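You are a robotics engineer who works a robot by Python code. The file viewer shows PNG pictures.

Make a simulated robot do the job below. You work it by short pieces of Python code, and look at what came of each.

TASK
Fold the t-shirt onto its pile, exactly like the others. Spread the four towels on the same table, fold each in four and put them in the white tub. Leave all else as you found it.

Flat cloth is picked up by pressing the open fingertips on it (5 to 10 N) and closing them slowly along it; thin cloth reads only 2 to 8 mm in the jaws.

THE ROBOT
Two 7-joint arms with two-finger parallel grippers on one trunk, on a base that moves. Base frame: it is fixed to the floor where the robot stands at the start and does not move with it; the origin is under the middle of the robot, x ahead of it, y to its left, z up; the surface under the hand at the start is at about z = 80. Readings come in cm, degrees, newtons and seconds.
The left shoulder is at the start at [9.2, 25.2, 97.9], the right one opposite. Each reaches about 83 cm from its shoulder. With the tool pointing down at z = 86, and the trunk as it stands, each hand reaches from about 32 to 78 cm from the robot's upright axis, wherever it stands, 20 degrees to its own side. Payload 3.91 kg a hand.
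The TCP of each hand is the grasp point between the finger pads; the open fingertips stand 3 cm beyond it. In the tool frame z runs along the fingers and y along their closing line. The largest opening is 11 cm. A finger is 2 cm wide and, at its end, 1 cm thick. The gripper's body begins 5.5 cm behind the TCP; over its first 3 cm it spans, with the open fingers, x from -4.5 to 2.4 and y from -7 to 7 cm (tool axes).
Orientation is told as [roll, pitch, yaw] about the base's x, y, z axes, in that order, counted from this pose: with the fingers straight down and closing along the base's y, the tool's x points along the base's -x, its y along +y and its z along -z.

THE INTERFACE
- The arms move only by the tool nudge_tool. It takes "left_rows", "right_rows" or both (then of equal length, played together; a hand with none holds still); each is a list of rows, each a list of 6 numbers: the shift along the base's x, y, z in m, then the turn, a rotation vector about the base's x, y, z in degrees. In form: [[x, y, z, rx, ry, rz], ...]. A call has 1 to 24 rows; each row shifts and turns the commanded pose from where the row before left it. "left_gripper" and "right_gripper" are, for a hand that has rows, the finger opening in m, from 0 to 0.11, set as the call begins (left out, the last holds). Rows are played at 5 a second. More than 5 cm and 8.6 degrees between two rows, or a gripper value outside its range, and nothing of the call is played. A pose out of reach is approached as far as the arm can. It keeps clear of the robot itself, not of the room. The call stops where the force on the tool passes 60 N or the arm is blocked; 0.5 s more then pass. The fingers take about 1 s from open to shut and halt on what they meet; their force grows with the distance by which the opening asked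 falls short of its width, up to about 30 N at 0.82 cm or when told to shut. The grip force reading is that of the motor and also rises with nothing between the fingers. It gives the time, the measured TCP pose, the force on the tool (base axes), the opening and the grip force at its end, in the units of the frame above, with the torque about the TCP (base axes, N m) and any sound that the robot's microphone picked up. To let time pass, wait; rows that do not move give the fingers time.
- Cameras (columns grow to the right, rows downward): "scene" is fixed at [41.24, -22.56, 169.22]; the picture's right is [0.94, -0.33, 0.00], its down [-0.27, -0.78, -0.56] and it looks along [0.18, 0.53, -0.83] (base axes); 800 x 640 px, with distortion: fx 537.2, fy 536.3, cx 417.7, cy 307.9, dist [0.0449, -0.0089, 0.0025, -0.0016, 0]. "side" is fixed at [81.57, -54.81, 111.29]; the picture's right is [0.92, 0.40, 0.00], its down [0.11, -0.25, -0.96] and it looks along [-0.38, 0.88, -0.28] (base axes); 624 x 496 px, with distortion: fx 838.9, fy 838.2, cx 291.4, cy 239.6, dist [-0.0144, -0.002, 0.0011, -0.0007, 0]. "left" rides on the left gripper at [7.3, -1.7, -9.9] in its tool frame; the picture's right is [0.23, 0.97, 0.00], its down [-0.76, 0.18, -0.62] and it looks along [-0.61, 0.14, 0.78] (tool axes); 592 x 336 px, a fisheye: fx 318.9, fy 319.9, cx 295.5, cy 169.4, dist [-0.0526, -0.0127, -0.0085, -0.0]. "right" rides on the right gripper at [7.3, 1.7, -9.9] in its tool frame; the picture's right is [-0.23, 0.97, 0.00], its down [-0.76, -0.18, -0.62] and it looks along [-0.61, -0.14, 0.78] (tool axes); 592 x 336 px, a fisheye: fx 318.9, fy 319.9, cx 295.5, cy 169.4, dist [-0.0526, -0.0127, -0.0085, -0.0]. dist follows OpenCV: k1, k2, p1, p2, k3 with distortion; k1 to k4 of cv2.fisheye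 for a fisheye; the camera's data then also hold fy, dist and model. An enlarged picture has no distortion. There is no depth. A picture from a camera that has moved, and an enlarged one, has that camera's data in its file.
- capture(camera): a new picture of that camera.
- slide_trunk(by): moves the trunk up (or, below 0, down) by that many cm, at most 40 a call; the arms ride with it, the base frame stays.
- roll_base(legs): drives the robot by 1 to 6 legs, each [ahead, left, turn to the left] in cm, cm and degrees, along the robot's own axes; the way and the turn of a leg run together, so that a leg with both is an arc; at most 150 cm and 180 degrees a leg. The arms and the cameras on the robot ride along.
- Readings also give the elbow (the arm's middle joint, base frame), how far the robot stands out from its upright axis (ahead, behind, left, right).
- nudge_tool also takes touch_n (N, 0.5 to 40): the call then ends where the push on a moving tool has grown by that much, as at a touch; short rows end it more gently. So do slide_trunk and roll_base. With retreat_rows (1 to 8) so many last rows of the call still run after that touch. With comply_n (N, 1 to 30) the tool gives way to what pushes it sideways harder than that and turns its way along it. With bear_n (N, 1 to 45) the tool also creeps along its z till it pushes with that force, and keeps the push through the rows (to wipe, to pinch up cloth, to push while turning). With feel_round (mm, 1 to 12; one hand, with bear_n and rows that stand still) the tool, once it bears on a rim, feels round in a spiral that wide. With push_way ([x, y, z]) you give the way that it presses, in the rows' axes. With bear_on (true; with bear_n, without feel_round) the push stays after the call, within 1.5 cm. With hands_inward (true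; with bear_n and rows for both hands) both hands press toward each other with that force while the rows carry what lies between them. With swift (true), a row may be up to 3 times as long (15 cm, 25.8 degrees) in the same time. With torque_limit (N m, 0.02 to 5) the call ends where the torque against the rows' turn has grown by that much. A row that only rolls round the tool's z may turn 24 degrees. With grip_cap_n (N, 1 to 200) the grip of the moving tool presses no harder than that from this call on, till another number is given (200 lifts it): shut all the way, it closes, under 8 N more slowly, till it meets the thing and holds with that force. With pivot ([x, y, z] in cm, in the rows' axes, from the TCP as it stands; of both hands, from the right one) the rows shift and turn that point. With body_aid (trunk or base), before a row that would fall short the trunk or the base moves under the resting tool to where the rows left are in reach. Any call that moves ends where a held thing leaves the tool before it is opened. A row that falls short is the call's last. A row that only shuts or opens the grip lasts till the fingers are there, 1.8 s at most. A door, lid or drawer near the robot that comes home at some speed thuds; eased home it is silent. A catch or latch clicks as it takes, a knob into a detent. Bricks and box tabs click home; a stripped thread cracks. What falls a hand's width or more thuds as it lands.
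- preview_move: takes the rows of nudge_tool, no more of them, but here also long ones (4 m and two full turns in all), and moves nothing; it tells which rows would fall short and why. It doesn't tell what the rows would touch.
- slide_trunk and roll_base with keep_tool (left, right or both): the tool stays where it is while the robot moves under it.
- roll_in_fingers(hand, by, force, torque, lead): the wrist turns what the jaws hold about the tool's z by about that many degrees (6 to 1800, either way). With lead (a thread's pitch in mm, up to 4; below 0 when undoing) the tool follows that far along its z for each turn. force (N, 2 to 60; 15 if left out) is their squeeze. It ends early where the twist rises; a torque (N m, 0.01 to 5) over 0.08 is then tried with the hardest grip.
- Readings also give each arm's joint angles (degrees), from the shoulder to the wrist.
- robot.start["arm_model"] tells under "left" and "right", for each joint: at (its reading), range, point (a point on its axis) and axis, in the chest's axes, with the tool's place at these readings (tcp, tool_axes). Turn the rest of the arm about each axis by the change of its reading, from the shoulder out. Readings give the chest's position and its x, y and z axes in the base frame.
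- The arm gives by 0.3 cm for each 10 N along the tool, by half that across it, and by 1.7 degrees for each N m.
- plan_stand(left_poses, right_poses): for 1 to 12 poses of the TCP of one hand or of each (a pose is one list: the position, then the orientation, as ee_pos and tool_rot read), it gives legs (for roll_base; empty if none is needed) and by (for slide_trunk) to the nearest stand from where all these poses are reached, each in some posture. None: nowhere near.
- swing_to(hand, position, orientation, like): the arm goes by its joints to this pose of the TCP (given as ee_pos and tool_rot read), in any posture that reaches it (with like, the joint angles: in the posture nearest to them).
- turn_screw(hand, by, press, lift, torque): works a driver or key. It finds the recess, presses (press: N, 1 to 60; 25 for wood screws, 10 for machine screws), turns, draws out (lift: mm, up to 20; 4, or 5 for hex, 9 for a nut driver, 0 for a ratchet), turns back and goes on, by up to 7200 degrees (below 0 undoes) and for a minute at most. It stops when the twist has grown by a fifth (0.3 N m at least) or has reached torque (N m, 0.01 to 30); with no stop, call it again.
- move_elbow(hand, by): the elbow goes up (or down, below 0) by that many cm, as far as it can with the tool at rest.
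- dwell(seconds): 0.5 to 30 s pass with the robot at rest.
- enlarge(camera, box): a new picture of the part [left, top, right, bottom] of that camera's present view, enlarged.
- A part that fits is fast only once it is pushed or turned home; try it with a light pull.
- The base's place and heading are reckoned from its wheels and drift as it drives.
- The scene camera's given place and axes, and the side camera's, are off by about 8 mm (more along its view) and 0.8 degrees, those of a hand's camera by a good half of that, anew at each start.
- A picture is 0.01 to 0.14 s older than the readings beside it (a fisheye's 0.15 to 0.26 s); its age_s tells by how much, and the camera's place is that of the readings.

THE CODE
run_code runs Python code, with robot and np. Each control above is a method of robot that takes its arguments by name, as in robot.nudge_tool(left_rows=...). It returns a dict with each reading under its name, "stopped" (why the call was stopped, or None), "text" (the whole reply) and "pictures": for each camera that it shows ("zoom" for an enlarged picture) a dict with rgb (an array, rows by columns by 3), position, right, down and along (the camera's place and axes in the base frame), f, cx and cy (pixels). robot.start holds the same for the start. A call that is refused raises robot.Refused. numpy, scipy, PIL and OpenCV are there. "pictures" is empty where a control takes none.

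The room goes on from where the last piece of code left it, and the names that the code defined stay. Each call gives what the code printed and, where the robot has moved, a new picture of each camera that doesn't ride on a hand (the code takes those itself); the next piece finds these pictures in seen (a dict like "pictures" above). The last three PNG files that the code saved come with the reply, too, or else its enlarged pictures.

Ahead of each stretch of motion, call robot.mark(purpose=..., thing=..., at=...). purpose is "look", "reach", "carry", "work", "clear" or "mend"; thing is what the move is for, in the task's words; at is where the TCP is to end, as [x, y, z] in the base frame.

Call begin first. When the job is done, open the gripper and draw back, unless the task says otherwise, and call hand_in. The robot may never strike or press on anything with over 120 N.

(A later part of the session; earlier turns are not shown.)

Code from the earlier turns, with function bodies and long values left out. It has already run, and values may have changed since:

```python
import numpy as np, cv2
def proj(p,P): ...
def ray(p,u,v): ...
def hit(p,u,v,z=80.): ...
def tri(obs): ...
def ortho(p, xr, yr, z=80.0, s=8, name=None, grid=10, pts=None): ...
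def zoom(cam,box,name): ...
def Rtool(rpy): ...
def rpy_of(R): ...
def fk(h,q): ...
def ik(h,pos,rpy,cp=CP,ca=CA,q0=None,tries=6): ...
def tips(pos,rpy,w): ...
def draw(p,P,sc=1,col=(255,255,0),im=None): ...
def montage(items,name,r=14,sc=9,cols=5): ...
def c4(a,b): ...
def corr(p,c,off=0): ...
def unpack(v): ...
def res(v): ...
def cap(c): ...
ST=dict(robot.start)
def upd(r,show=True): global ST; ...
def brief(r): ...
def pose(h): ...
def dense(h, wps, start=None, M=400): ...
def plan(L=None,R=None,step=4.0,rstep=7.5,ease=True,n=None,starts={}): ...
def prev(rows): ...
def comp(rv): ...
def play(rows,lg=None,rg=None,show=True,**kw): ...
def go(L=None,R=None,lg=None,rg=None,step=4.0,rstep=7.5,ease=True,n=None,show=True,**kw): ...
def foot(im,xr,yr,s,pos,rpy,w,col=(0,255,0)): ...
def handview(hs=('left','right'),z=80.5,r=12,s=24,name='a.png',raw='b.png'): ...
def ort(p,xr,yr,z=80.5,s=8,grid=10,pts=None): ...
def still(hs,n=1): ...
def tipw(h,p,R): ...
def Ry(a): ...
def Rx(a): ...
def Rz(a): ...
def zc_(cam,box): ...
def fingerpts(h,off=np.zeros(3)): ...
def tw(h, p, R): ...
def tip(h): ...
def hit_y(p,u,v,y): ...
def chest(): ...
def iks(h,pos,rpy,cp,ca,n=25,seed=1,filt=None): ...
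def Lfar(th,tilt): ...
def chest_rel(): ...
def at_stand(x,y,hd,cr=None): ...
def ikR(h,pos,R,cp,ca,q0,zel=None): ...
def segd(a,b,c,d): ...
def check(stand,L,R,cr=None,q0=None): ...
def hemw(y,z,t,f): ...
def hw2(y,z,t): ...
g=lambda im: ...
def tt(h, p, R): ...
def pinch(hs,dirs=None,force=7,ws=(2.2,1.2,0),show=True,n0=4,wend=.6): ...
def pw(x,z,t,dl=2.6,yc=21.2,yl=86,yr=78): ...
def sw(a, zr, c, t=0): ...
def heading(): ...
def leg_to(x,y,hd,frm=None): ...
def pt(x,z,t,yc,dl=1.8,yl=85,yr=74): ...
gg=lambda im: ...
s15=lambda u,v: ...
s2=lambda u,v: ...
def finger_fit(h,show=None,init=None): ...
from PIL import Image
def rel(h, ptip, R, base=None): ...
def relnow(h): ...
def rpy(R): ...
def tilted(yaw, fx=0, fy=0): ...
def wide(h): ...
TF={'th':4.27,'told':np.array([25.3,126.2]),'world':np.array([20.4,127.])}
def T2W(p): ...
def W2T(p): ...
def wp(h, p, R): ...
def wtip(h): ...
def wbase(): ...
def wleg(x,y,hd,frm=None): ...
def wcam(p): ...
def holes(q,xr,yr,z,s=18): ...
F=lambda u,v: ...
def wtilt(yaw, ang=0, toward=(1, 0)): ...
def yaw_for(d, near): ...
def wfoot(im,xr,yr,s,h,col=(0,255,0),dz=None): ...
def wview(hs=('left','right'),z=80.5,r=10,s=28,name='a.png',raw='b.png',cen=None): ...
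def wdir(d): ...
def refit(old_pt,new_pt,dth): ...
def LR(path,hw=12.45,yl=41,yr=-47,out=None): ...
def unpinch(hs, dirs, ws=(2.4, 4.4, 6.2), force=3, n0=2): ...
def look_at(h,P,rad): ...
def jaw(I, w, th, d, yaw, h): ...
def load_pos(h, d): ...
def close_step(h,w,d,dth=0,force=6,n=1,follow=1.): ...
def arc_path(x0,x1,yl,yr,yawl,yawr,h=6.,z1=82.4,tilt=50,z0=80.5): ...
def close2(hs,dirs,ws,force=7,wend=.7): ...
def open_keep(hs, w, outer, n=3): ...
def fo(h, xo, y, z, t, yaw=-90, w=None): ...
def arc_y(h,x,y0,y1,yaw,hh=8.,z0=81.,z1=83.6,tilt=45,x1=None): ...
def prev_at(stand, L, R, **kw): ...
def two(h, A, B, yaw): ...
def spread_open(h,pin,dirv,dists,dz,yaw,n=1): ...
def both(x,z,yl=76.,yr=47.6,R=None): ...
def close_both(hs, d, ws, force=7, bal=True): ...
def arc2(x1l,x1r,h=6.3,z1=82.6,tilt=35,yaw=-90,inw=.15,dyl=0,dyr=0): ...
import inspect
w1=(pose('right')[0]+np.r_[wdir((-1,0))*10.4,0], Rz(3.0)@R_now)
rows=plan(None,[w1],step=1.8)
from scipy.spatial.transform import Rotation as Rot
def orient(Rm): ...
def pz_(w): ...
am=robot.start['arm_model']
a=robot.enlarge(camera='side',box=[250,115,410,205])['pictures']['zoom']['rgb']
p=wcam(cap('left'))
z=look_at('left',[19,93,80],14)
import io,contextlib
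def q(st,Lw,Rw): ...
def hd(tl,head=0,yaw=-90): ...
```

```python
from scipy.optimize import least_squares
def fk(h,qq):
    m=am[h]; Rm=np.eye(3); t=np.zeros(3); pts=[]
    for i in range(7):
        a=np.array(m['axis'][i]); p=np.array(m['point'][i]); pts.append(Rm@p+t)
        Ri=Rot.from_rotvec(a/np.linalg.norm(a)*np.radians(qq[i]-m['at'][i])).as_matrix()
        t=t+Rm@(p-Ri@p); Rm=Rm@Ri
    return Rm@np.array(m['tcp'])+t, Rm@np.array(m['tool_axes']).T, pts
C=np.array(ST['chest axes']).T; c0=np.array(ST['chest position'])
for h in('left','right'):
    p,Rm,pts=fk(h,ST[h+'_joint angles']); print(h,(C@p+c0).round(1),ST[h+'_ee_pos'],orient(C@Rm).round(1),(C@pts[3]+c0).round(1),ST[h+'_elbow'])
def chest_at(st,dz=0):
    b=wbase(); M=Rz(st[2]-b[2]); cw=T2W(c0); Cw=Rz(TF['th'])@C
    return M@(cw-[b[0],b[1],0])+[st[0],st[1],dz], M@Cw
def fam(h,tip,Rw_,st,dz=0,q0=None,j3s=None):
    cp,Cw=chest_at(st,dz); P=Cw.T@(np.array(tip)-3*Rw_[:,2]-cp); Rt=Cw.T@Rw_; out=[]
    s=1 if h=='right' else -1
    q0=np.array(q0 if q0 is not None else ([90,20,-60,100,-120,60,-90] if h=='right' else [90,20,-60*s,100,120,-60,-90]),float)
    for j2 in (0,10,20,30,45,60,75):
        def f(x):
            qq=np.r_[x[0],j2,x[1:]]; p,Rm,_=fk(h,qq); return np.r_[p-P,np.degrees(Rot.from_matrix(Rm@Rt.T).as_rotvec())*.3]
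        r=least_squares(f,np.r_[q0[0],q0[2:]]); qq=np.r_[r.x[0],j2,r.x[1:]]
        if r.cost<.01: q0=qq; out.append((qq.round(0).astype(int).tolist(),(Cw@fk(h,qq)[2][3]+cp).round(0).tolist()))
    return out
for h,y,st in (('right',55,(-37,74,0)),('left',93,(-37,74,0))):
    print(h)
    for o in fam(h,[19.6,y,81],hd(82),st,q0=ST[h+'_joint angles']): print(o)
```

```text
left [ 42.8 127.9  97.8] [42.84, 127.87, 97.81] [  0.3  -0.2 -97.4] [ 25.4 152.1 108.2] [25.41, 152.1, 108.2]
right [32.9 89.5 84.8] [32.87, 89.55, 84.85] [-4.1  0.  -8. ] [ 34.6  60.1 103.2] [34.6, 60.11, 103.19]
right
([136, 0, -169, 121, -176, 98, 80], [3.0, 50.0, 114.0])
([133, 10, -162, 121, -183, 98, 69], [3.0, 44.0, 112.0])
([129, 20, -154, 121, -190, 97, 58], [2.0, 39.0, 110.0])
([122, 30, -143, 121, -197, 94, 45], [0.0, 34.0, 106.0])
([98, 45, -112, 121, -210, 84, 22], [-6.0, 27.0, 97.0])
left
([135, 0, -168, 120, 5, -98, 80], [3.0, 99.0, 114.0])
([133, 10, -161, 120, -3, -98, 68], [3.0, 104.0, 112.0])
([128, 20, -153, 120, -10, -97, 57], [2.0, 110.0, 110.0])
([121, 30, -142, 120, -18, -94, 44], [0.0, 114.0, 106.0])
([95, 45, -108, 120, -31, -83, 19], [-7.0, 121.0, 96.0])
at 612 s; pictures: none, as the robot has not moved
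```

```python
def fam(h,tip,Rw_,st,dz=0,q0=None,j3s=(-140,-120,-100,-80,-60,-45,-30,-15,0)):
    cp,Cw=chest_at(st,dz); P=Cw.T@(np.array(tip)-3*Rw_[:,2]-cp); Rt=Cw.T@Rw_; out=[]
    q0=np.array(q0 if q0 is not None else ([120,30,-140,120,-190,94,45] if h=='right' else [120,30,-140,120,190,-94,-135]),float)
    for j3 in j3s:
        def f(x):
            qq=np.r_[x[:2],j3,x[2:]]; p,Rm,_=fk(h,qq); return np.r_[p-P,np.degrees(Rot.from_matrix(Rm@Rt.T).as_rotvec())*.3]
        r=least_squares(f,np.r_[q0[:2],q0[3:]]); qq=np.r_[r.x[:2],j3,r.x[2:]]
        if r.cost<.01: q0=qq; out.append((qq.round(0).astype(int).tolist(),(Cw@fk(h,qq)[2][3]+cp).round(0).tolist()))
    return out
for h,y,st,dz in (('right',55,(-37,74,0),0),('left',93,(-37,74,0),0),('right',55,(-37,80,0),0),('right',55,(-33,74,0),12)):
    print(h,st,dz)
    for o in fam(h,[19.6,y,81],hd(82),st,dz): print(o)
```

```text
right (-37, 74, 0) 0
([120, 32, -140, 121, -199, 93, 42], [-0.0, 33.0, 105.0])
([104, 43, -120, 121, -208, 86, 27], [-5.0, 28.0, 99.0])
([88, 47, -100, 121, -213, 79, 15], [-9.0, 27.0, 94.0])
([71, 47, -80, 121, -216, 72, 4], [-13.0, 27.0, 90.0])
([54, 43, -60, 121, -219, 64, -7], [-18.0, 28.0, 85.0])
([42, 36, -45, 121, -220, 56, -18], [-22.0, 31.0, 81.0])
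([32, 24, -30, 121, -217, 46, -34], [-26.0, 37.0, 77.0])
([24, 6, -15, 121, -207, 35, -61], [-30.0, 46.0, 75.0])
([21, -17, 0, 121, -179, 29, -108], [-32.0, 59.0, 76.0])
left (-37, 74, 0) 0
([45, -46, -140, -99, 225, -394, -184], [-26.0, 74.0, 87.0])
([58, -53, -120, -99, 226, -402, -198], [-23.0, 71.0, 92.0])
([72, -56, -100, -99, 225, -409, -207], [-19.0, 70.0, 96.0])
([87, -56, -80, -99, 223, -415, -215], [-16.0, 70.0, 100.0])
([101, -53, -60, -99, 220, -422, -224], [-12.0, 71.0, 104.0])
([111, -48, -45, -99, 217, -427, -231], [-9.0, 73.0, 107.0])
([119, -41, -30, -99, 212, -433, -240], [-5.0, 77.0, 110.0])
([125, -29, -15, -99, 205, -439, -252], [-1.0, 83.0, 113.0])
([127, -15, 0, -99, 194, -445, -268], [2.0, 91.0, 115.0])
right (-37, 80, 0) 0
([119, 45, -140, 122, -208, 85, 40], [-5.0, 33.0, 105.0])
([104, 54, -120, 122, -213, 78, 28], [-9.0, 30.0, 101.0])
([88, 57, -100, 122, -216, 72, 19], [-12.0, 29.0, 97.0])
([71, 57, -80, 122, -217, 66, 11], [-16.0, 29.0, 93.0])
([54, 54, -60, 122, -218, 59, 1], [-19.0, 30.0, 89.0])
([43, 48, -45, 122, -218, 53, -8], [-22.0, 32.0, 85.0])
([32, 38, -30, 122, -215, 46, -22], [-26.0, 36.0, 81.0])
([25, 22, -15, 122, -205, 36, -47], [-30.0, 43.0, 77.0])
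([22, 0, 0, 122, -180, 31, -90], [-32.0, 55.0, 75.0])
right (-33, 74, 0) 12
([100, 28, -140, 106, -210, 97, 47], [2.0, 35.0, 107.0])
([86, 37, -120, 106, -221, 87, 34], [-3.0, 31.0, 103.0])
([71, 42, -100, 106, -229, 78, 25], [-8.0, 29.0, 100.0])
([56, 42, -80, 106, -235, 68, 17], [-14.0, 29.0, 96.0])
([41, 37, -60, 106, -241, 57, 9], [-19.0, 31.0, 93.0])
([30, 31, -45, 106, -245, 46, 2], [-24.0, 34.0, 91.0])
([21, 20, -30, 106, -248, 33, -7], [-28.0, 39.0, 89.0])
([15, 5, -15, 106, -245, 17, -23], [-32.0, 47.0, 88.0])
([13, -12, 0, 106, 20, -6, -302], [-33.0, 56.0, 88.0])
at 612 s; pictures: none, as the robot has not moved
```

```python
for st in [(-33,96,0),(-36,92,0),(-36,88,0),(-40,92,0),(-38,84,0)]:
    Rw=[wp('right',[30,55,88],hd(20)),wp('right',[20,55,84],hd(30)),wp('right',[15,55,80],hd(82)),wp('right',[19.8,55,80],hd(82)),wp('right',[19,55,90],hd(60)),wp('right',[15,55,105],hd(10))]
    Lw=[wp('left',[18,100,92],hd(35)),wp('left',[14,93,80],hd(82)),wp('left',[19.8,93,80],hd(82)),wp('left',[19,93,90],hd(60)),wp('left',[15,93,105],hd(10))]
    print(st,'R',q(st,None,Rw),' L',q(st,Lw,None))
```

```text
(-33, 96, 0) R right row 10: joint 5 at its end (1 is at the shoulder); short by 2.2 cm and 11.0   L left hrow 5: the arm would meet the other arm; short by 0.4 cm and 1.0 
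(-36, 92, 0) R right row 10: joint 5 at its end (1 is at the shoulder); short by 2.1 cm and 10.0   L left hrow 6: the arm would meet the other arm; short by 3.4 cm and 7.0 
(-36, 88, 0) R right row 9: joint 5 at its end (1 is at the shoulder); short by 0.5 cm and 2.0   L left hrow 9: the arm would meet the other arm; short by 6.6 cm and 11.0 
(-40, 92, 0) R OK  L left hrow 7: the arm would meet the other arm; short by 6.0 cm and 14.0 
(-38, 84, 0) R right row 10: joint 5 at its end (1 is at the shoulder); short by 2.5 cm and 15.0   L OK
at 612 s; pictures: scene, side
```

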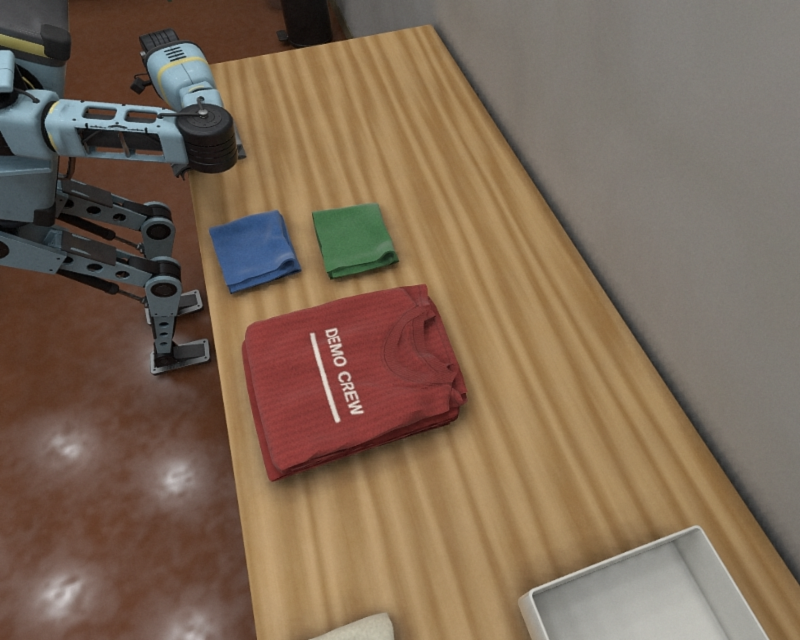

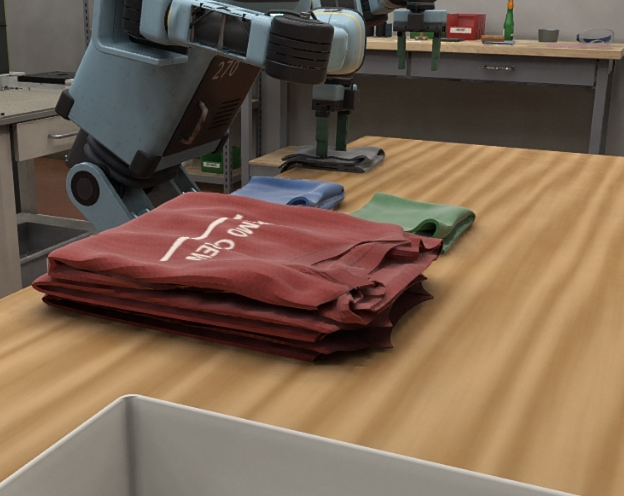

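```python
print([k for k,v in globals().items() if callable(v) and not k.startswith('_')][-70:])
ps=cap('scene')
im=ort(ps,(14,66),(36,72),81.5,18,grid=2)
Image.fromarray(g(im)).save('a.png')
```

```text
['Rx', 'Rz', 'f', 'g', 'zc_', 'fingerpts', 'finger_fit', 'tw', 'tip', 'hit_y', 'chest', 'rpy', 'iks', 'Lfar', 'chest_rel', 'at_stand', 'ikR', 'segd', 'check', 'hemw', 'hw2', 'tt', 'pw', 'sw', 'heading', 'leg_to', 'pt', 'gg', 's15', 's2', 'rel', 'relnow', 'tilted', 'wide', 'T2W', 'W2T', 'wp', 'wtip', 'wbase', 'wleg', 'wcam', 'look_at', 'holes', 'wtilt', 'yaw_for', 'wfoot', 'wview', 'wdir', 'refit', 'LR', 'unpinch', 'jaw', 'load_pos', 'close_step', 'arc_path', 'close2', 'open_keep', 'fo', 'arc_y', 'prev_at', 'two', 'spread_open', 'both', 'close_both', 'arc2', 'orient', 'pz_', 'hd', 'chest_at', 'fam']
at 612 s; pictures: a.png
```

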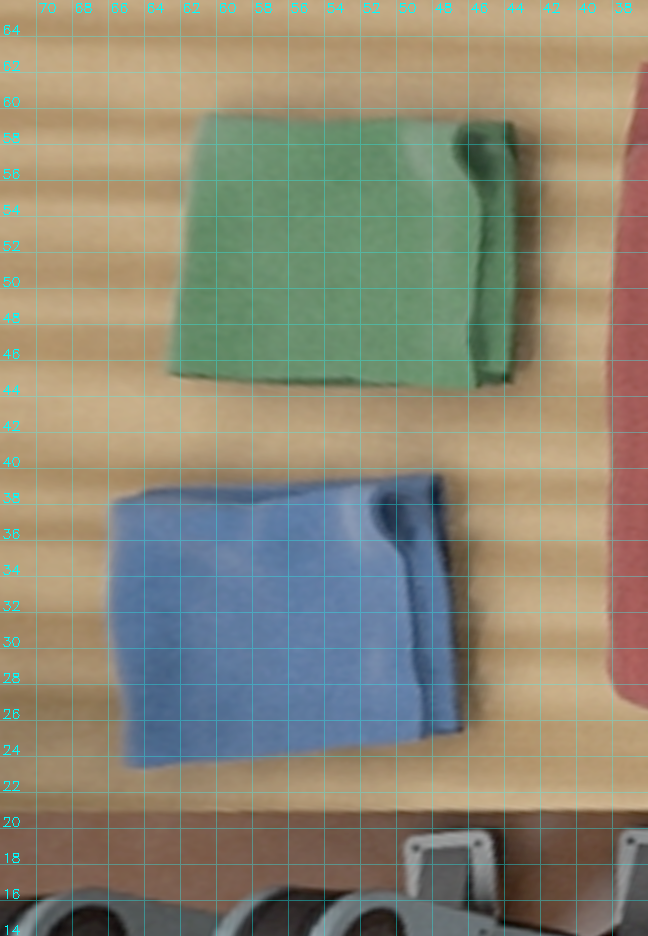

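```python
robot.mark(purpose="reach",thing="blue towel",at=W2T(np.array([31.5,55.5,84.7])).tolist())
Rw=[wp('right',[25.2,93,85.5],tilted(0,0,-3)),wp('right',[27,84,88],tilted(1,0,-1)),wp('right',[30.5,63,88],tilted(4,0,0)),wp('right',[31.3,55.5,85],tilted(5,0,0))]
rows=plan(None,Rw,step=3.8)
r=prev(plan(None,Rw+[wp('right',[31.3,55.5,81.6],tilted(5,0,0)),wp('right',[23.6,55.5,81.6],tilted(0,0,0))]))
if 'every row' in r['text']:
    play(rows,rg=8.5)
    P=wview(hs=('right',),z=82,r=14,s=24)
    a=robot.enlarge(camera='side',box=[250,115,410,205])['pictures']['zoom']['rgb']
    Image.fromarray(g(a)).save('c.png')
```

```text
preview: every row is in reach
t 615.5 stopped: None
  left [42.84, 127.88, 97.81] [0.3, -0.3, -97.4] F [0.2, -0.1, 0.4] w 6.54 g 0.1 el [25.41, 152.09, 108.41]
  right [34.39, 50.76, 88.13] [-0.3, 0.1, -2.3] F [0.2, 0.5, 0.5] w 8.57 g 0.1 el [5.82, 39.3, 107.79]
   right joints allow a turn about the tool's z of: [320.0, -20.0] | stops so far: 1
at 615 s; pictures: scene, side, a.png, b.png, c.png
```

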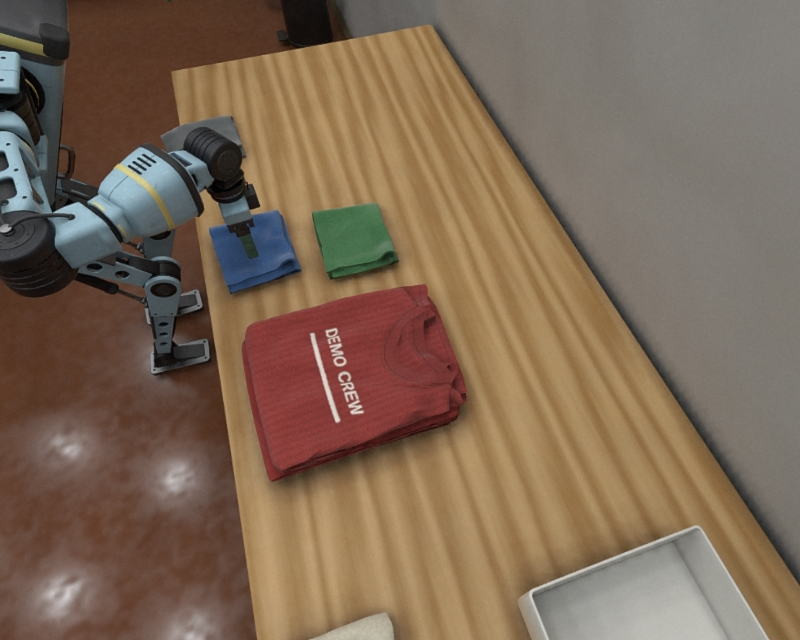

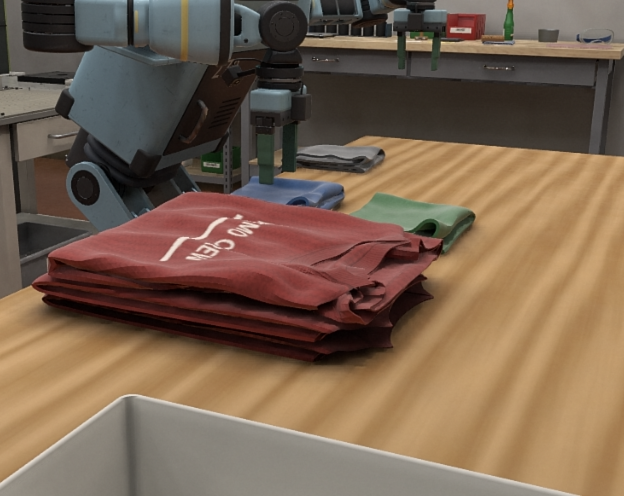

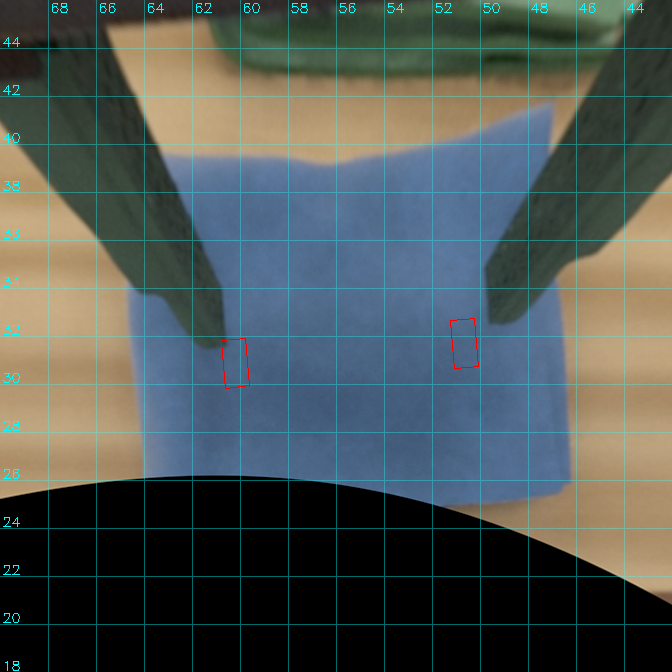

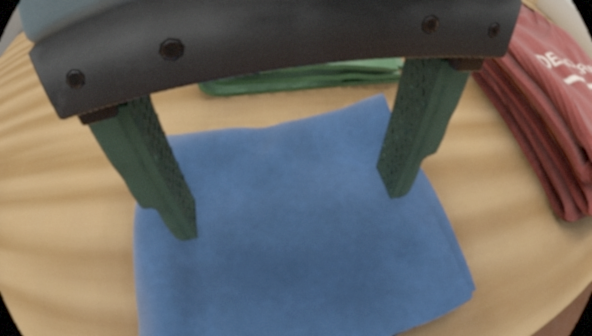

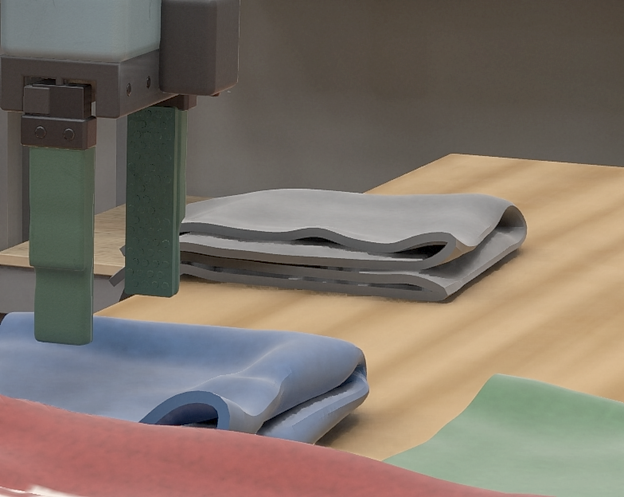

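```python
go(None,[wp('right',[31.3,55.5,81.55],tilted(5,0,0))],step=2,show=False)
print(ST['right_ft_force'])
robot.mark(purpose="carry",thing="blue towel",at=W2T(np.array([23.5,55.5,84.6])).tolist())
t=wtip('right')
rows=plan(None,[wp('right',[23.5,55.5,t[2]],tilted(0,0,0))],step=1.6)
rows['right']=np.vstack([np.zeros((1,6)),rows['right']])
play(rows,bear_n=4.5)
P=wview(hs=('right',),z=82,r=14,s=24)
print(wtip('right'))
a=robot.enlarge(camera='side',box=[170,115,410,250])['pictures']['zoom']['rgb']
Image.fromarray(g(a)).save('c.png')
```

```text
[0.9, 0.2, 2.4]
t 618.5 stopped: None
  left [42.83, 127.89, 97.81] [0.3, -0.3, -97.4] F [-0.3, -0.2, 0.5] w 6.54 g 0.1 el [25.41, 152.09, 108.41]
  right [26.63, 51.78, 84.76] [0.1, -0.3, -6.8] F [1.5, 0.9, 3.1] w 8.57 g 0.2 el [-1.2, 39.69, 109.88]
   right joints allow a turn about the tool's z of: [310.0, -20.0] | stops so far: 1
[23.5  55.49 81.46]
at 619 s; pictures: scene, side, a.png, b.png, c.png
```

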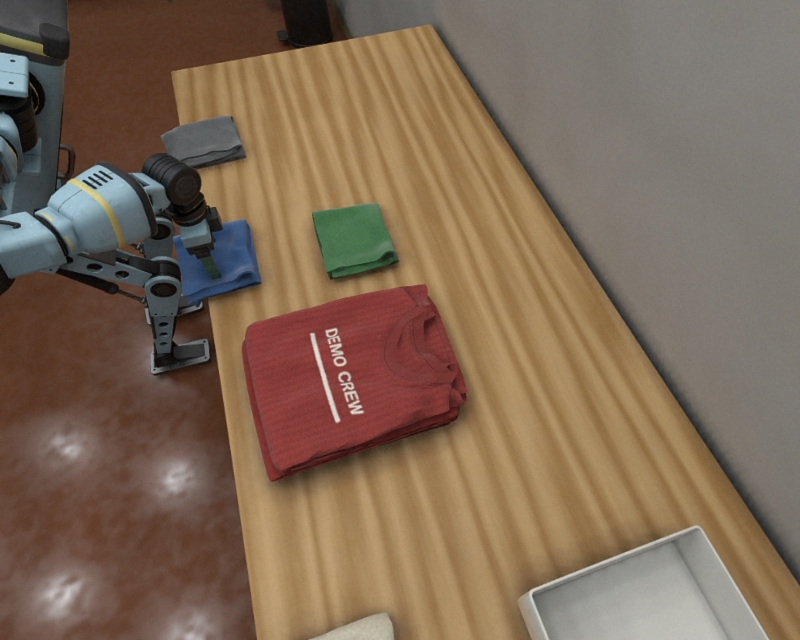

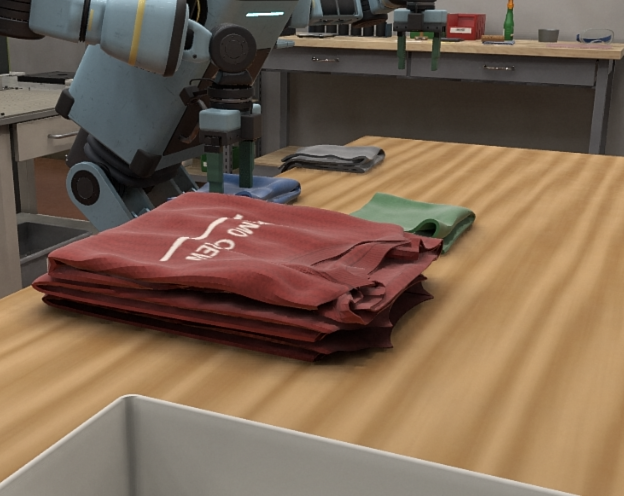

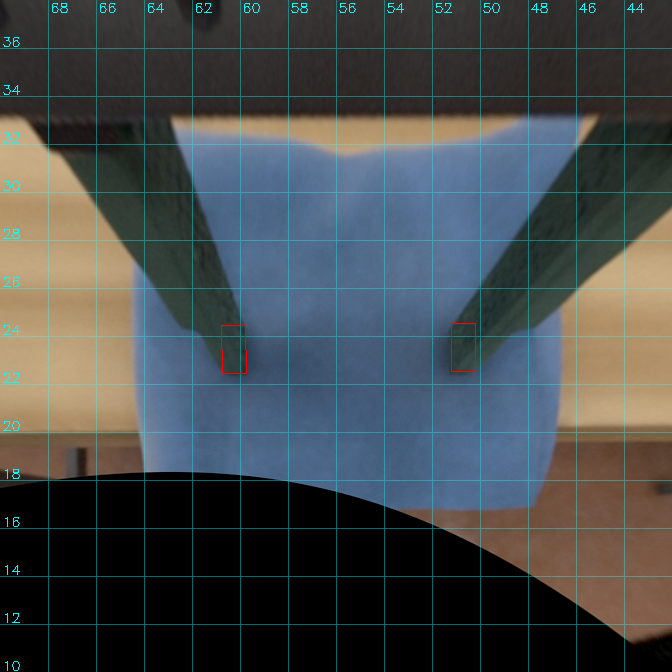

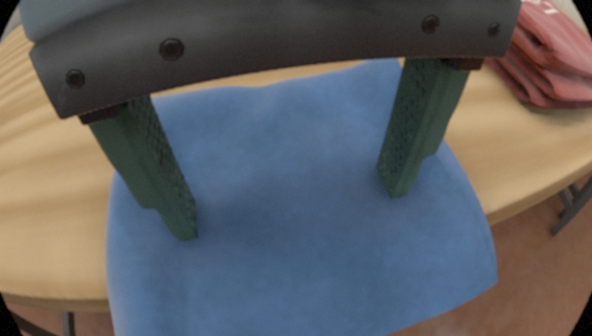

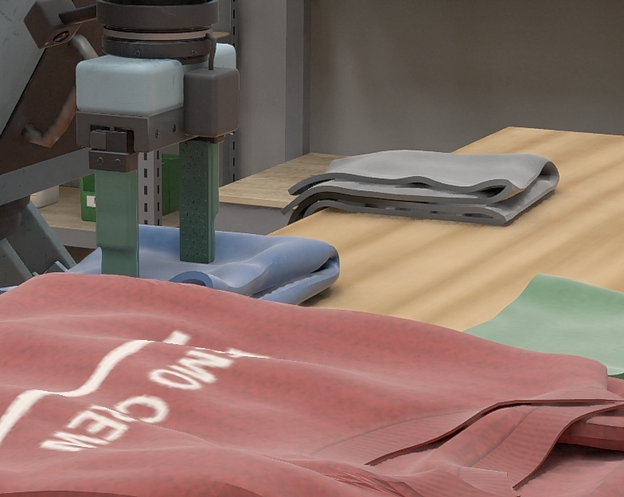

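```python
p=cap('side')
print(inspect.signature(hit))
for z in (75,80,85):
    print(z,[np.round(hit(p,u,v,z),0).tolist() for u,v in ((57,108),(5,118),(60,88))])
a=robot.enlarge(camera='side',box=[0,40,260,300])['pictures']['zoom']['rgb']
Image.fromarray(g(a)).save('a.png')
```

```text
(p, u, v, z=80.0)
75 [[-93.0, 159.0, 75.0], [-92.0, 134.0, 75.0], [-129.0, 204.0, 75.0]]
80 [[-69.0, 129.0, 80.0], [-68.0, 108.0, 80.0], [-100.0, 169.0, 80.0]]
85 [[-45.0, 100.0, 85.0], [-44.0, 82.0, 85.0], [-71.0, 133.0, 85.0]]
at 619 s; pictures: a.png
```

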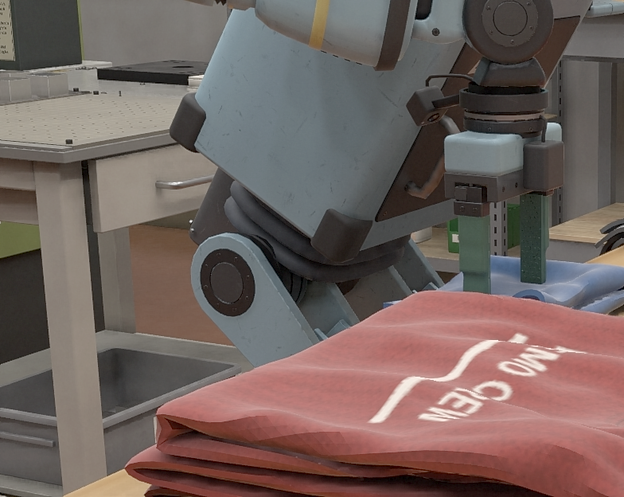

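```python
import os,glob
for k,v in list(globals().items()):
    if k.startswith('_') or callable(v): continue
    if isinstance(v,dict) and 'rgb' in v: print('pic',k,np.round(v['position'],0),np.round(v['along'],2))
    elif isinstance(v,dict) and v and all(isinstance(x,dict) and 'rgb' in x for x in v.values()): print('pics',k,{a:np.round(b['position'],0).tolist() for a,b in v.items()})
    elif isinstance(v,(list,tuple,np.ndarray)):
        try:
            a=np.array(v,float)
            if a.size<=12 and a.min()<-45: print(k,np.round(a,1).tolist())
        except Exception: pass
```

```text
pics seen {'scene': [41.0, -23.0, 169.0], 'side': [82.0, -55.0, 111.0]}
pic p [ 82. -55. 111.] [-0.39  0.88 -0.28]
pic S0 [ 41. -23. 169.] [ 0.18  0.53 -0.83]
pic D0 [ 82. -55. 111.] [-0.38  0.88 -0.28]
pic z1 [ 73. -18. 133.] [-0.38  0.14 -0.91]
pic z2 [ 57.  13. 130.] [ 0.68 -0.38 -0.62]
pic z3 [ 82. -55. 111.] [-0.38  0.88 -0.28]
pic ps [ 41. -23. 169.] [ 0.17  0.52 -0.84]
pic zs [ 41. -23. 169.] [ 0.18  0.53 -0.83]
pics cams {'S': [41.0, -23.0, 169.0], 'D': [82.0, -55.0, 111.0], 'L': [34.0, 35.0, 106.0], 'R': [36.0, 3.0, 116.0]}
X [-90.4, 158.3, 77.2]
pic Sc [ 41. -23. 169.] [ 0.17  0.52 -0.84]
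pic Dc [ 82. -55. 111.] [-0.39  0.88 -0.28]
pic Lc [ 33.  34. 105.] [ 0.61  0.14 -0.78]
pic S1 [ 41. -23. 169.] [ 0.17  0.52 -0.84]
pic Sref [ 41. -23. 169.] [ 0.17  0.52 -0.84]
pics P {'right': [16.0, 57.0, 94.0]}
pic S [ 41. -23. 169.] [ 0.17  0.52 -0.84]
pic pl [ 21. 110. 136.] [ 0.44 -0.44 -0.78]
pic pr [ 45. -20. 106.] [-0.13 -0.6  -0.79]
pic za [ 82. -55. 111.] [-0.39  0.88 -0.28]
pic zb [ 41. -23. 169.] [ 0.17  0.52 -0.84]
pic zcc [ 41. -23. 169.] [ 0.17  0.52 -0.84]
pic D [ 82. -55. 111.] [-0.39  0.88 -0.28]
pics W {'left': [23.0, -31.0, 129.0], 'right': [38.0, -53.0, 129.0]}
pic q0 [ 82. -55. 111.] [-0.39  0.88 -0.28]
pic gs [ 41. -23. 169.] [ 0.17  0.52 -0.84]
pic gd [ 82. -55. 111.] [-0.39  0.88 -0.28]
pics Q {'left': [27.0, -30.0, 115.0], 'right': [26.0, -63.0, 115.0]}
A [-90.6, 158.4]
pic pd [ 82. -55. 111.] [-0.39  0.88 -0.28]
pics PW {'left': [-86.0, 136.0, 106.0], 'right': [-87.0, 164.0, 94.0]}
pics PC {'left': [-86.0, 136.0, 106.0], 'right': [-87.0, 164.0, 94.0]}
pics PC0 {'left': [-63.0, 98.0, 118.0], 'right': [-53.0, 131.0, 118.0]}
pics Q2 {'left': [-82.0, 132.0, 118.0], 'right': [-83.0, 167.0, 118.0]}
cA [-92.8, 156.0]
B [-86.9, 142.9]
pics Q3 {'left': [27.0, -30.0, 115.0], 'right': [26.0, -63.0, 115.0]}
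pics Q4 {'left': [27.0, -30.0, 115.0], 'right': [26.0, -63.0, 115.0]}
pics Q5 {'left': [27.0, -17.0, 112.0], 'right': [45.0, -38.0, 101.0]}
pics Q6 {'left': [27.0, -17.0, 112.0], 'right': [50.0, -50.0, 109.0]}
pics Q7 {'left': [23.0, -31.0, 129.0], 'right': [38.0, -53.0, 129.0]}
C1 [47.3, -46.0, 80.5]
I [40.3, -45.7, 81.3]
I2 [40.3, -45.7, 81.7]
Pq [3.9, -195.4, 96.4]
pic q2 [ 49.  47. 108.] [-0.45 -0.41 -0.79]
pic q1 [ 32.  79. 106.] [ 0.62  0.03 -0.78]
pic q3 [ 82. -55. 111.] [-0.39  0.88 -0.28]
pic q4 [ 32.  79. 106.] [ 0.62  0.03 -0.78]
pic pz [ 82. -55. 111.] [-0.39  0.88 -0.28]
at 619 s; pictures: none, as the robot has not moved
```

```python
robot.mark(purpose="clear",thing="blue towel",at=W2T(np.array([23,59,93.])).tolist())
go(None,[wp('right',[23.5,55.8,85.5],tilted(0,0,0)),wp('right',[25,62,92],tilted(0,8,8))],rg=8.0,step=3)
robot.mark(purpose="reach",thing="grey towel and blue towel",at=W2T(np.array([16.7,92,80.])).tolist())
leg=wleg(-37,74,0); print(leg)
r=robot.roll_base(legs=[leg]); upd(r)
print(wbase(),wtip('left'),wtip('right'),ST['chest position'])
```

```text
t 620.7 stopped: None
  left [42.83, 127.86, 97.82] [0.3, -0.3, -97.4] F [0.0, -0.2, 0.2] w 6.54 g 0.0 el [25.41, 152.09, 108.41]
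  right [28.52, 57.72, 95.15] [8.0, -7.9, -7.8] F [0.0, 0.6, 0.4] w 7.85 g 0.0 el [-0.71, 39.71, 110.22]
   right joints allow a turn about the tool's z of: [300.0, -30.0] | stops so far: 1
[-27.67070581716531, -23.951573576897136, -1.2199999999999998]
t 623.7 stopped: None
  left [13.97, 105.86, 97.85] [0.3, -0.3, -99.6] F [-0.5, -0.4, 0.5] w 6.54 g 0.0 el [-2.49, 130.7, 108.39]
  right [-3.12, 36.28, 95.11] [8.1, -7.9, -10.0] F [0.3, 0.2, 0.2] w 7.85 g 0.2 el [-33.0, 19.4, 110.2]
   stops so far: 1
[-37.    74.57  -0.88] [  4.14 107.52  95.05] [-3.66 36.77 91.87] [-25.06, 77.4, 109.55]
at 624 s; pictures: scene, side
```

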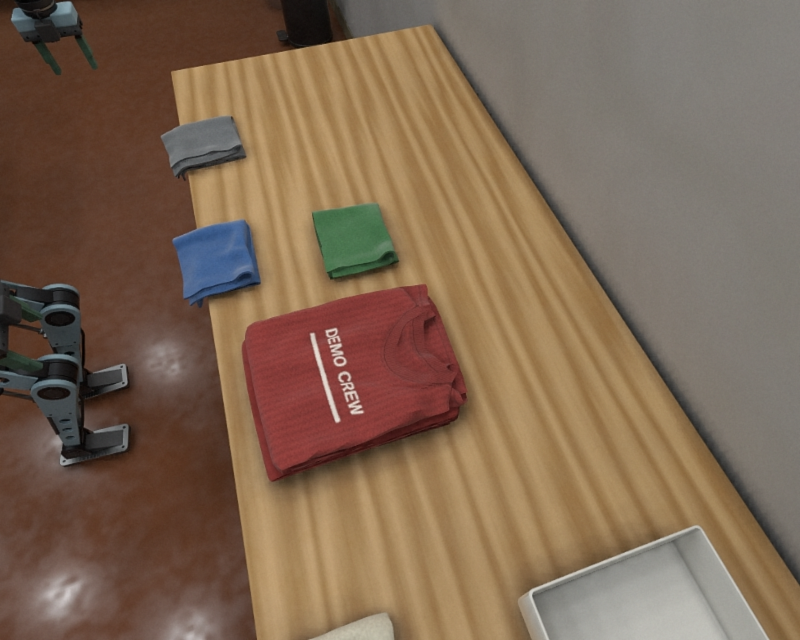

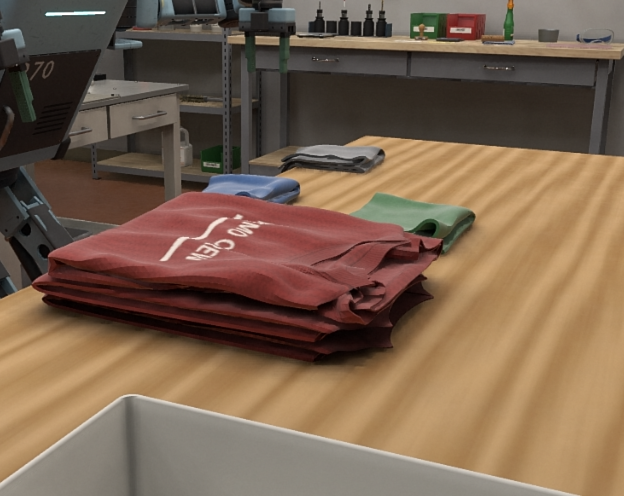

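```python
pl=wcam(cap('left')); pr=wcam(cap('right')); ps=cap('scene'); pd=cap('side')
xr=(10,50); yr=(30,110)
ims=[g(ort(p_,xr,yr,80.,10,grid=5)) for p_ in (pl,pr,ps)]
Image.fromarray(np.vstack(ims)).save('a.png')
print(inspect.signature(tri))
for uv1,uv2 in (((58,73),(252,72)),((95,68),(284,72))):
    try: print(tri(ps,uv1,pd,uv2))
    except Exception as e: print(e)
Rl=Rz(TF['th'])@pose('left')[1]; print(wtip('left')+Rl[:,1]*3.77,wtip('left')-Rl[:,1]*3.77)
```

```text
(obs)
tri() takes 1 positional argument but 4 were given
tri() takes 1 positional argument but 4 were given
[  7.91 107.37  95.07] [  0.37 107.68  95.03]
at 624 s; pictures: a.png
```

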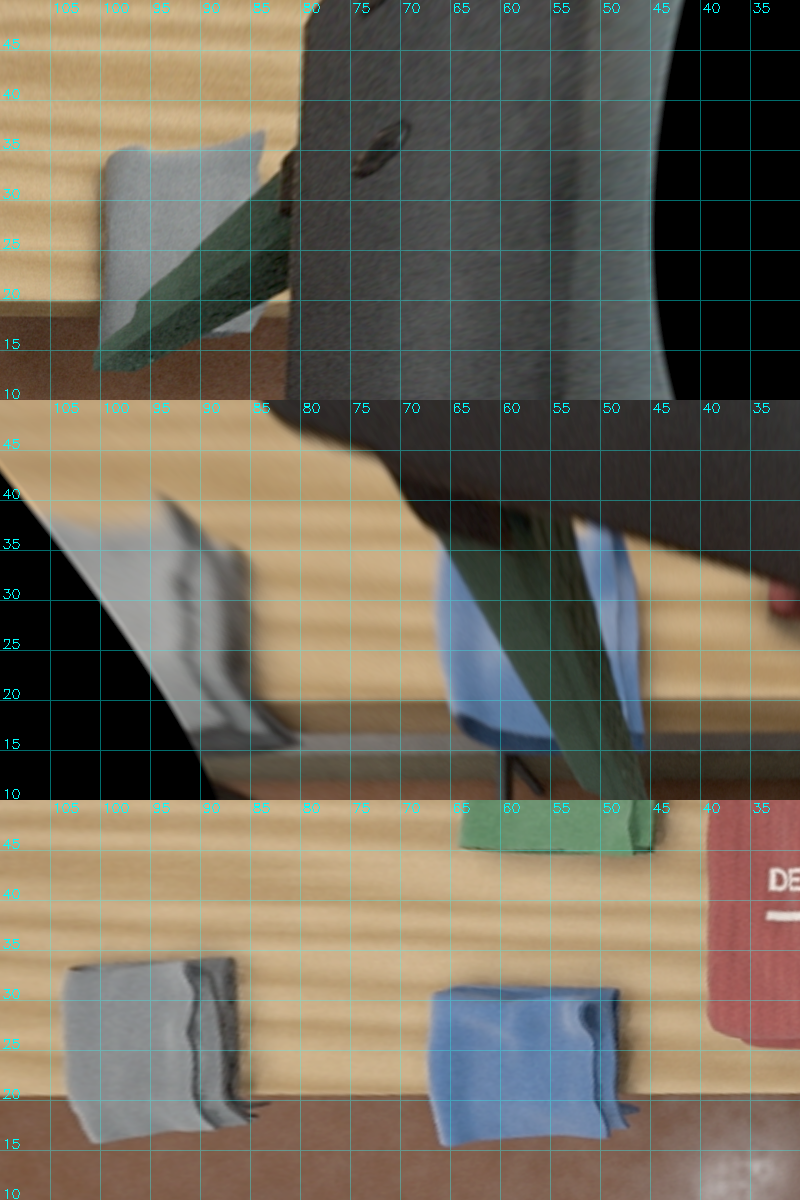

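```python
refit((20,75),(20.4,75.4),-.4)
def chestw():
    return T2W(np.array(ST['chest position'])), Rz(TF['th'])@np.array(ST['chest axes']).T
def ik(h,tip,Rw_,j3,q0,cw=None):
    cp,Cw=chestw() if cw is None else cw; P=Cw.T@(np.array(tip)-3*Rw_[:,2]-cp); Rt=Cw.T@Rw_; q0=np.array(q0,float)
    def f(x):
        qq=np.r_[x[:2],j3,x[2:]]; p,Rm,_=fk(h,qq); return np.r_[p-P,np.degrees(Rot.from_matrix(Rm@Rt.T).as_rotvec())*.3]
    r=least_squares(f,np.r_[q0[:2],q0[3:]]); return np.r_[r.x[:2],j3,r.x[2:]], r.cost
def fkw(h,qq,cw=None):
    cp,Cw=chestw() if cw is None else cw; p,Rm,pts=fk(h,qq); Rw_=Cw@Rm; return Cw@p+cp+3*Rw_[:,2],Rw_,Cw@pts[3]+cp
GL=tilted(-90,85); GR=tilted(90,85)
print(ST['left_joint angles'],ST['right_joint angles'])
sol={}
for h,y,Rg_,q0 in (('left',92.5,GL,[54,43,-60,121,39,64,0]),('right',55,GR,[54,43,-60,121,-39,-64,0])):
    for x in (13,19.8):
        for j3 in (-70,-55,-40):
            qq,c=ik(h,[x,y,80],Rg_,j3,q0); print(h,x,qq.round(0),round(c,3),fkw(h,qq)[2].round(0)); sol[h,x,j3]=qq
    qa=np.array(ST[h+'_joint angles']); qb=sol[h,13,-55]
    print([fkw(h,qa+(qb-qa)*s)[0].round(0).tolist() for s in np.linspace(0,1,9)])
```

```text
[115.1, 71.8, -67.3, 125.1, 98.6, -104.7, -37.4] [106.5, 97.7, -64.9, 139.1, -80.1, 84.5, -136.3]
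left 13 [  50.   45.  -70.  127.  127.   74. -181.] 0.0 [-19. 122.  85.]
left 13 [  37.   40.  -55.  127.  125.   65. -188.] 0.0 [-23. 120.  82.]
left 13 [  24.   31.  -40.  127.  124.   53. -198.] 0.0 [-29. 116.  79.]
left 19.8 [  59.   43.  -70.  118.  135.   69. -179.] 0.0 [-15. 120.  86.]
left 19.8 [  47.   38.  -55.  118.  132.   61. -187.] 0.0 [-19. 119.  82.]
left 19.8 [ 35.  29. -40. 118. -49. -51. -18.] 0.0 [-23. 115.  79.]
[[5.0, 108.0, 95.0], [6.0, 98.0, 91.0], [6.0, 89.0, 90.0], [7.0, 82.0, 92.0], [8.0, 78.0, 93.0], [11.0, 78.0, 94.0], [14.0, 81.0, 92.0], [15.0, 86.0, 87.0], [13.0, 93.0, 80.0]]
right 13 [ 51.  48. -70. 127. -51. -70.   2.] 0.0 [-21.  27.  86.]
right 13 [ 38.  44. -55. 127. -53. -62.  -6.] 0.0 [-25.  29.  83.]
right 13 [ 26.  35. -40. 127. -53. -51. -15.] 0.0 [-30.  32.  80.]
right 19.8 [ 60.  45. -70. 117. -45. -65.   3.] 0.0 [-17.  28.  87.]
right 19.8 [ 48.  40. -55. 117. -46. -58.  -6.] 0.0 [-20.  30.  83.]
right 19.8 [ 37.  32. -40. 117. -46. -48. -17.] 0.0 [-24.  34.  80.]
[[-4.0, 37.0, 92.0], [0.0, 46.0, 91.0], [3.0, 54.0, 91.0], [5.0, 60.0, 92.0], [8.0, 63.0, 93.0], [11.0, 64.0, 94.0], [14.0, 62.0, 92.0], [15.0, 59.0, 87.0], [13.0, 55.0, 80.0]]
at 624 s; pictures: none, as the robot has not moved
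```

```python
robot.mark(purpose="reach",thing="blue towel",at=W2T(np.array([16.8,55,80.])).tolist())
w=wp('right',[11.5,55,79],GR)
qq,c=ik('right',[11.5,55,79],GR,-55,sol['right',13,-55]); print(qq.round(0),c)
r=robot.swing_to(hand='right',position=w[0].tolist(),orientation=orient(w[1]).tolist(),like=qq.tolist()); upd(r)
print(ST['right_joint angles'])
robot.mark(purpose="reach",thing="grey towel",at=W2T(np.array([16.8,92.5,80.])).tolist())
rows=plan([wp('left',[11.5,92.5,79],GL)],None)
r=prev(rows)
if 'every row' in r['text']:
    play(rows,lg=8.5)
    print(ST['left_joint angles'],wtip('left'),wtip('right'))
    pl=wcam(cap('left')); pr=wcam(cap('right'))
    Image.fromarray(np.hstack([np.rot90(g(pl['rgb']),1),np.rot90(g(pr['rgb']),-1)])).resize((1008,888)).save('a.png')
```

```text
[ 35.  44. -55. 127. -56. -62.  -4.] 1.0696329268480181e-22
t 628.0 stopped: None
  left [13.96, 105.86, 97.84] [0.3, -0.3, -99.6] F [0.2, -0.5, 0.1] w 6.54 g 0.0 el [-2.49, 130.7, 108.39]
  right [11.39, 52.73, 79.55] [-85.0, -0.1, 83.2] F [0.3, 1.0, -1.8] w 7.85 g 0.0 el [-27.11, 31.2, 82.6]
   stops so far: 1
[32.9, 42.6, -52.1, 127.6, -56.4, -60.1, -5.6]
preview: left hand would fall short: row 5, 6, 7, 8, 9, 10, 11, 12, 13 (row 5: joint 4 at its end (1 is at the shoulder); short by 1.1 cm and 4.0 degrees; another posture of the arm reaches the last pose; with body_aid the robot looks for a place from which the rows are in reach)
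at 628 s; pictures: scene, side
```

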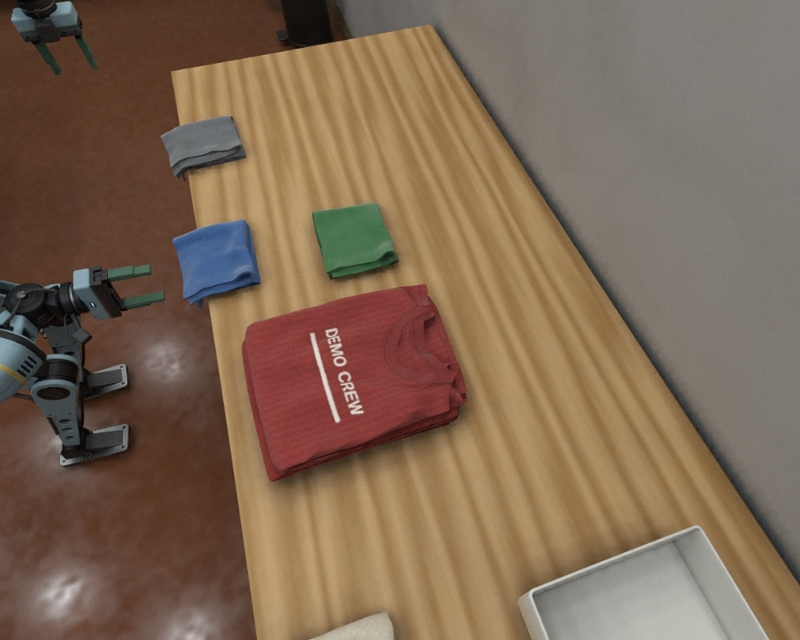

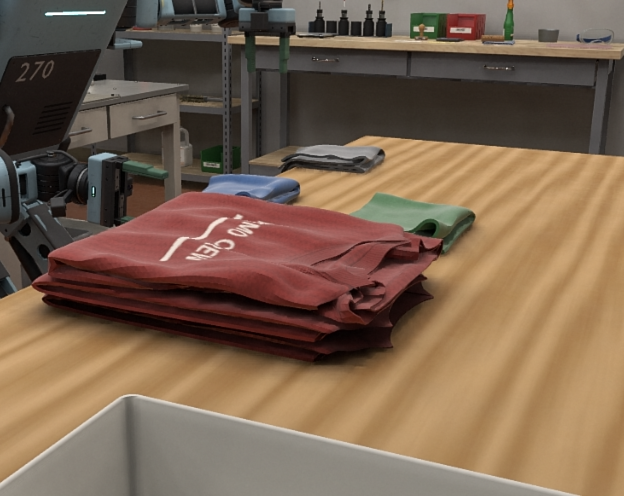

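```python
rows=plan([wp('left',[10,102,84],tilted(-90,28)),wp('left',[12,92.5,79],GL)],None)
r=prev(rows)
if 'every row' in r['text']:
    play(rows,lg=8.5)
    print(ST['left_joint angles'],wtip('left'),wtip('right'))
def sideviews(name='a.png'):
    pl=wcam(cap('left')); pr=wcam(cap('right'))
    Image.fromarray(np.hstack([np.rot90(g(pl['rgb']),-1),np.rot90(g(pr['rgb']),1)])).resize((1008,888),Image.BICUBIC).save(name); return pl,pr
pl,pr=sideviews()
```

```text
preview: every row is in reach
t 630.9 stopped: None
  left [16.28, 89.91, 79.02] [85.1, -0.1, -96.6] F [-0.1, -0.4, 1.1] w 8.55 g 0.1 el [-0.99, 121.7, 89.2]
  right [11.4, 52.75, 79.55] [-85.0, 0.0, 83.2] F [0.0, 0.8, -2.0] w 7.85 g 0.1 el [-27.11, 31.2, 82.6]
   left joints allow a turn about the tool's z of: [210.0, -230.0] | stops so far: 1
[70.9, 46.4, -97.5, 126.3, -49.9, -88.7, 11.5] [11.93 92.5  78.96] [11.5  55.01 78.99]
at 631 s; pictures: scene, side, a.png
```

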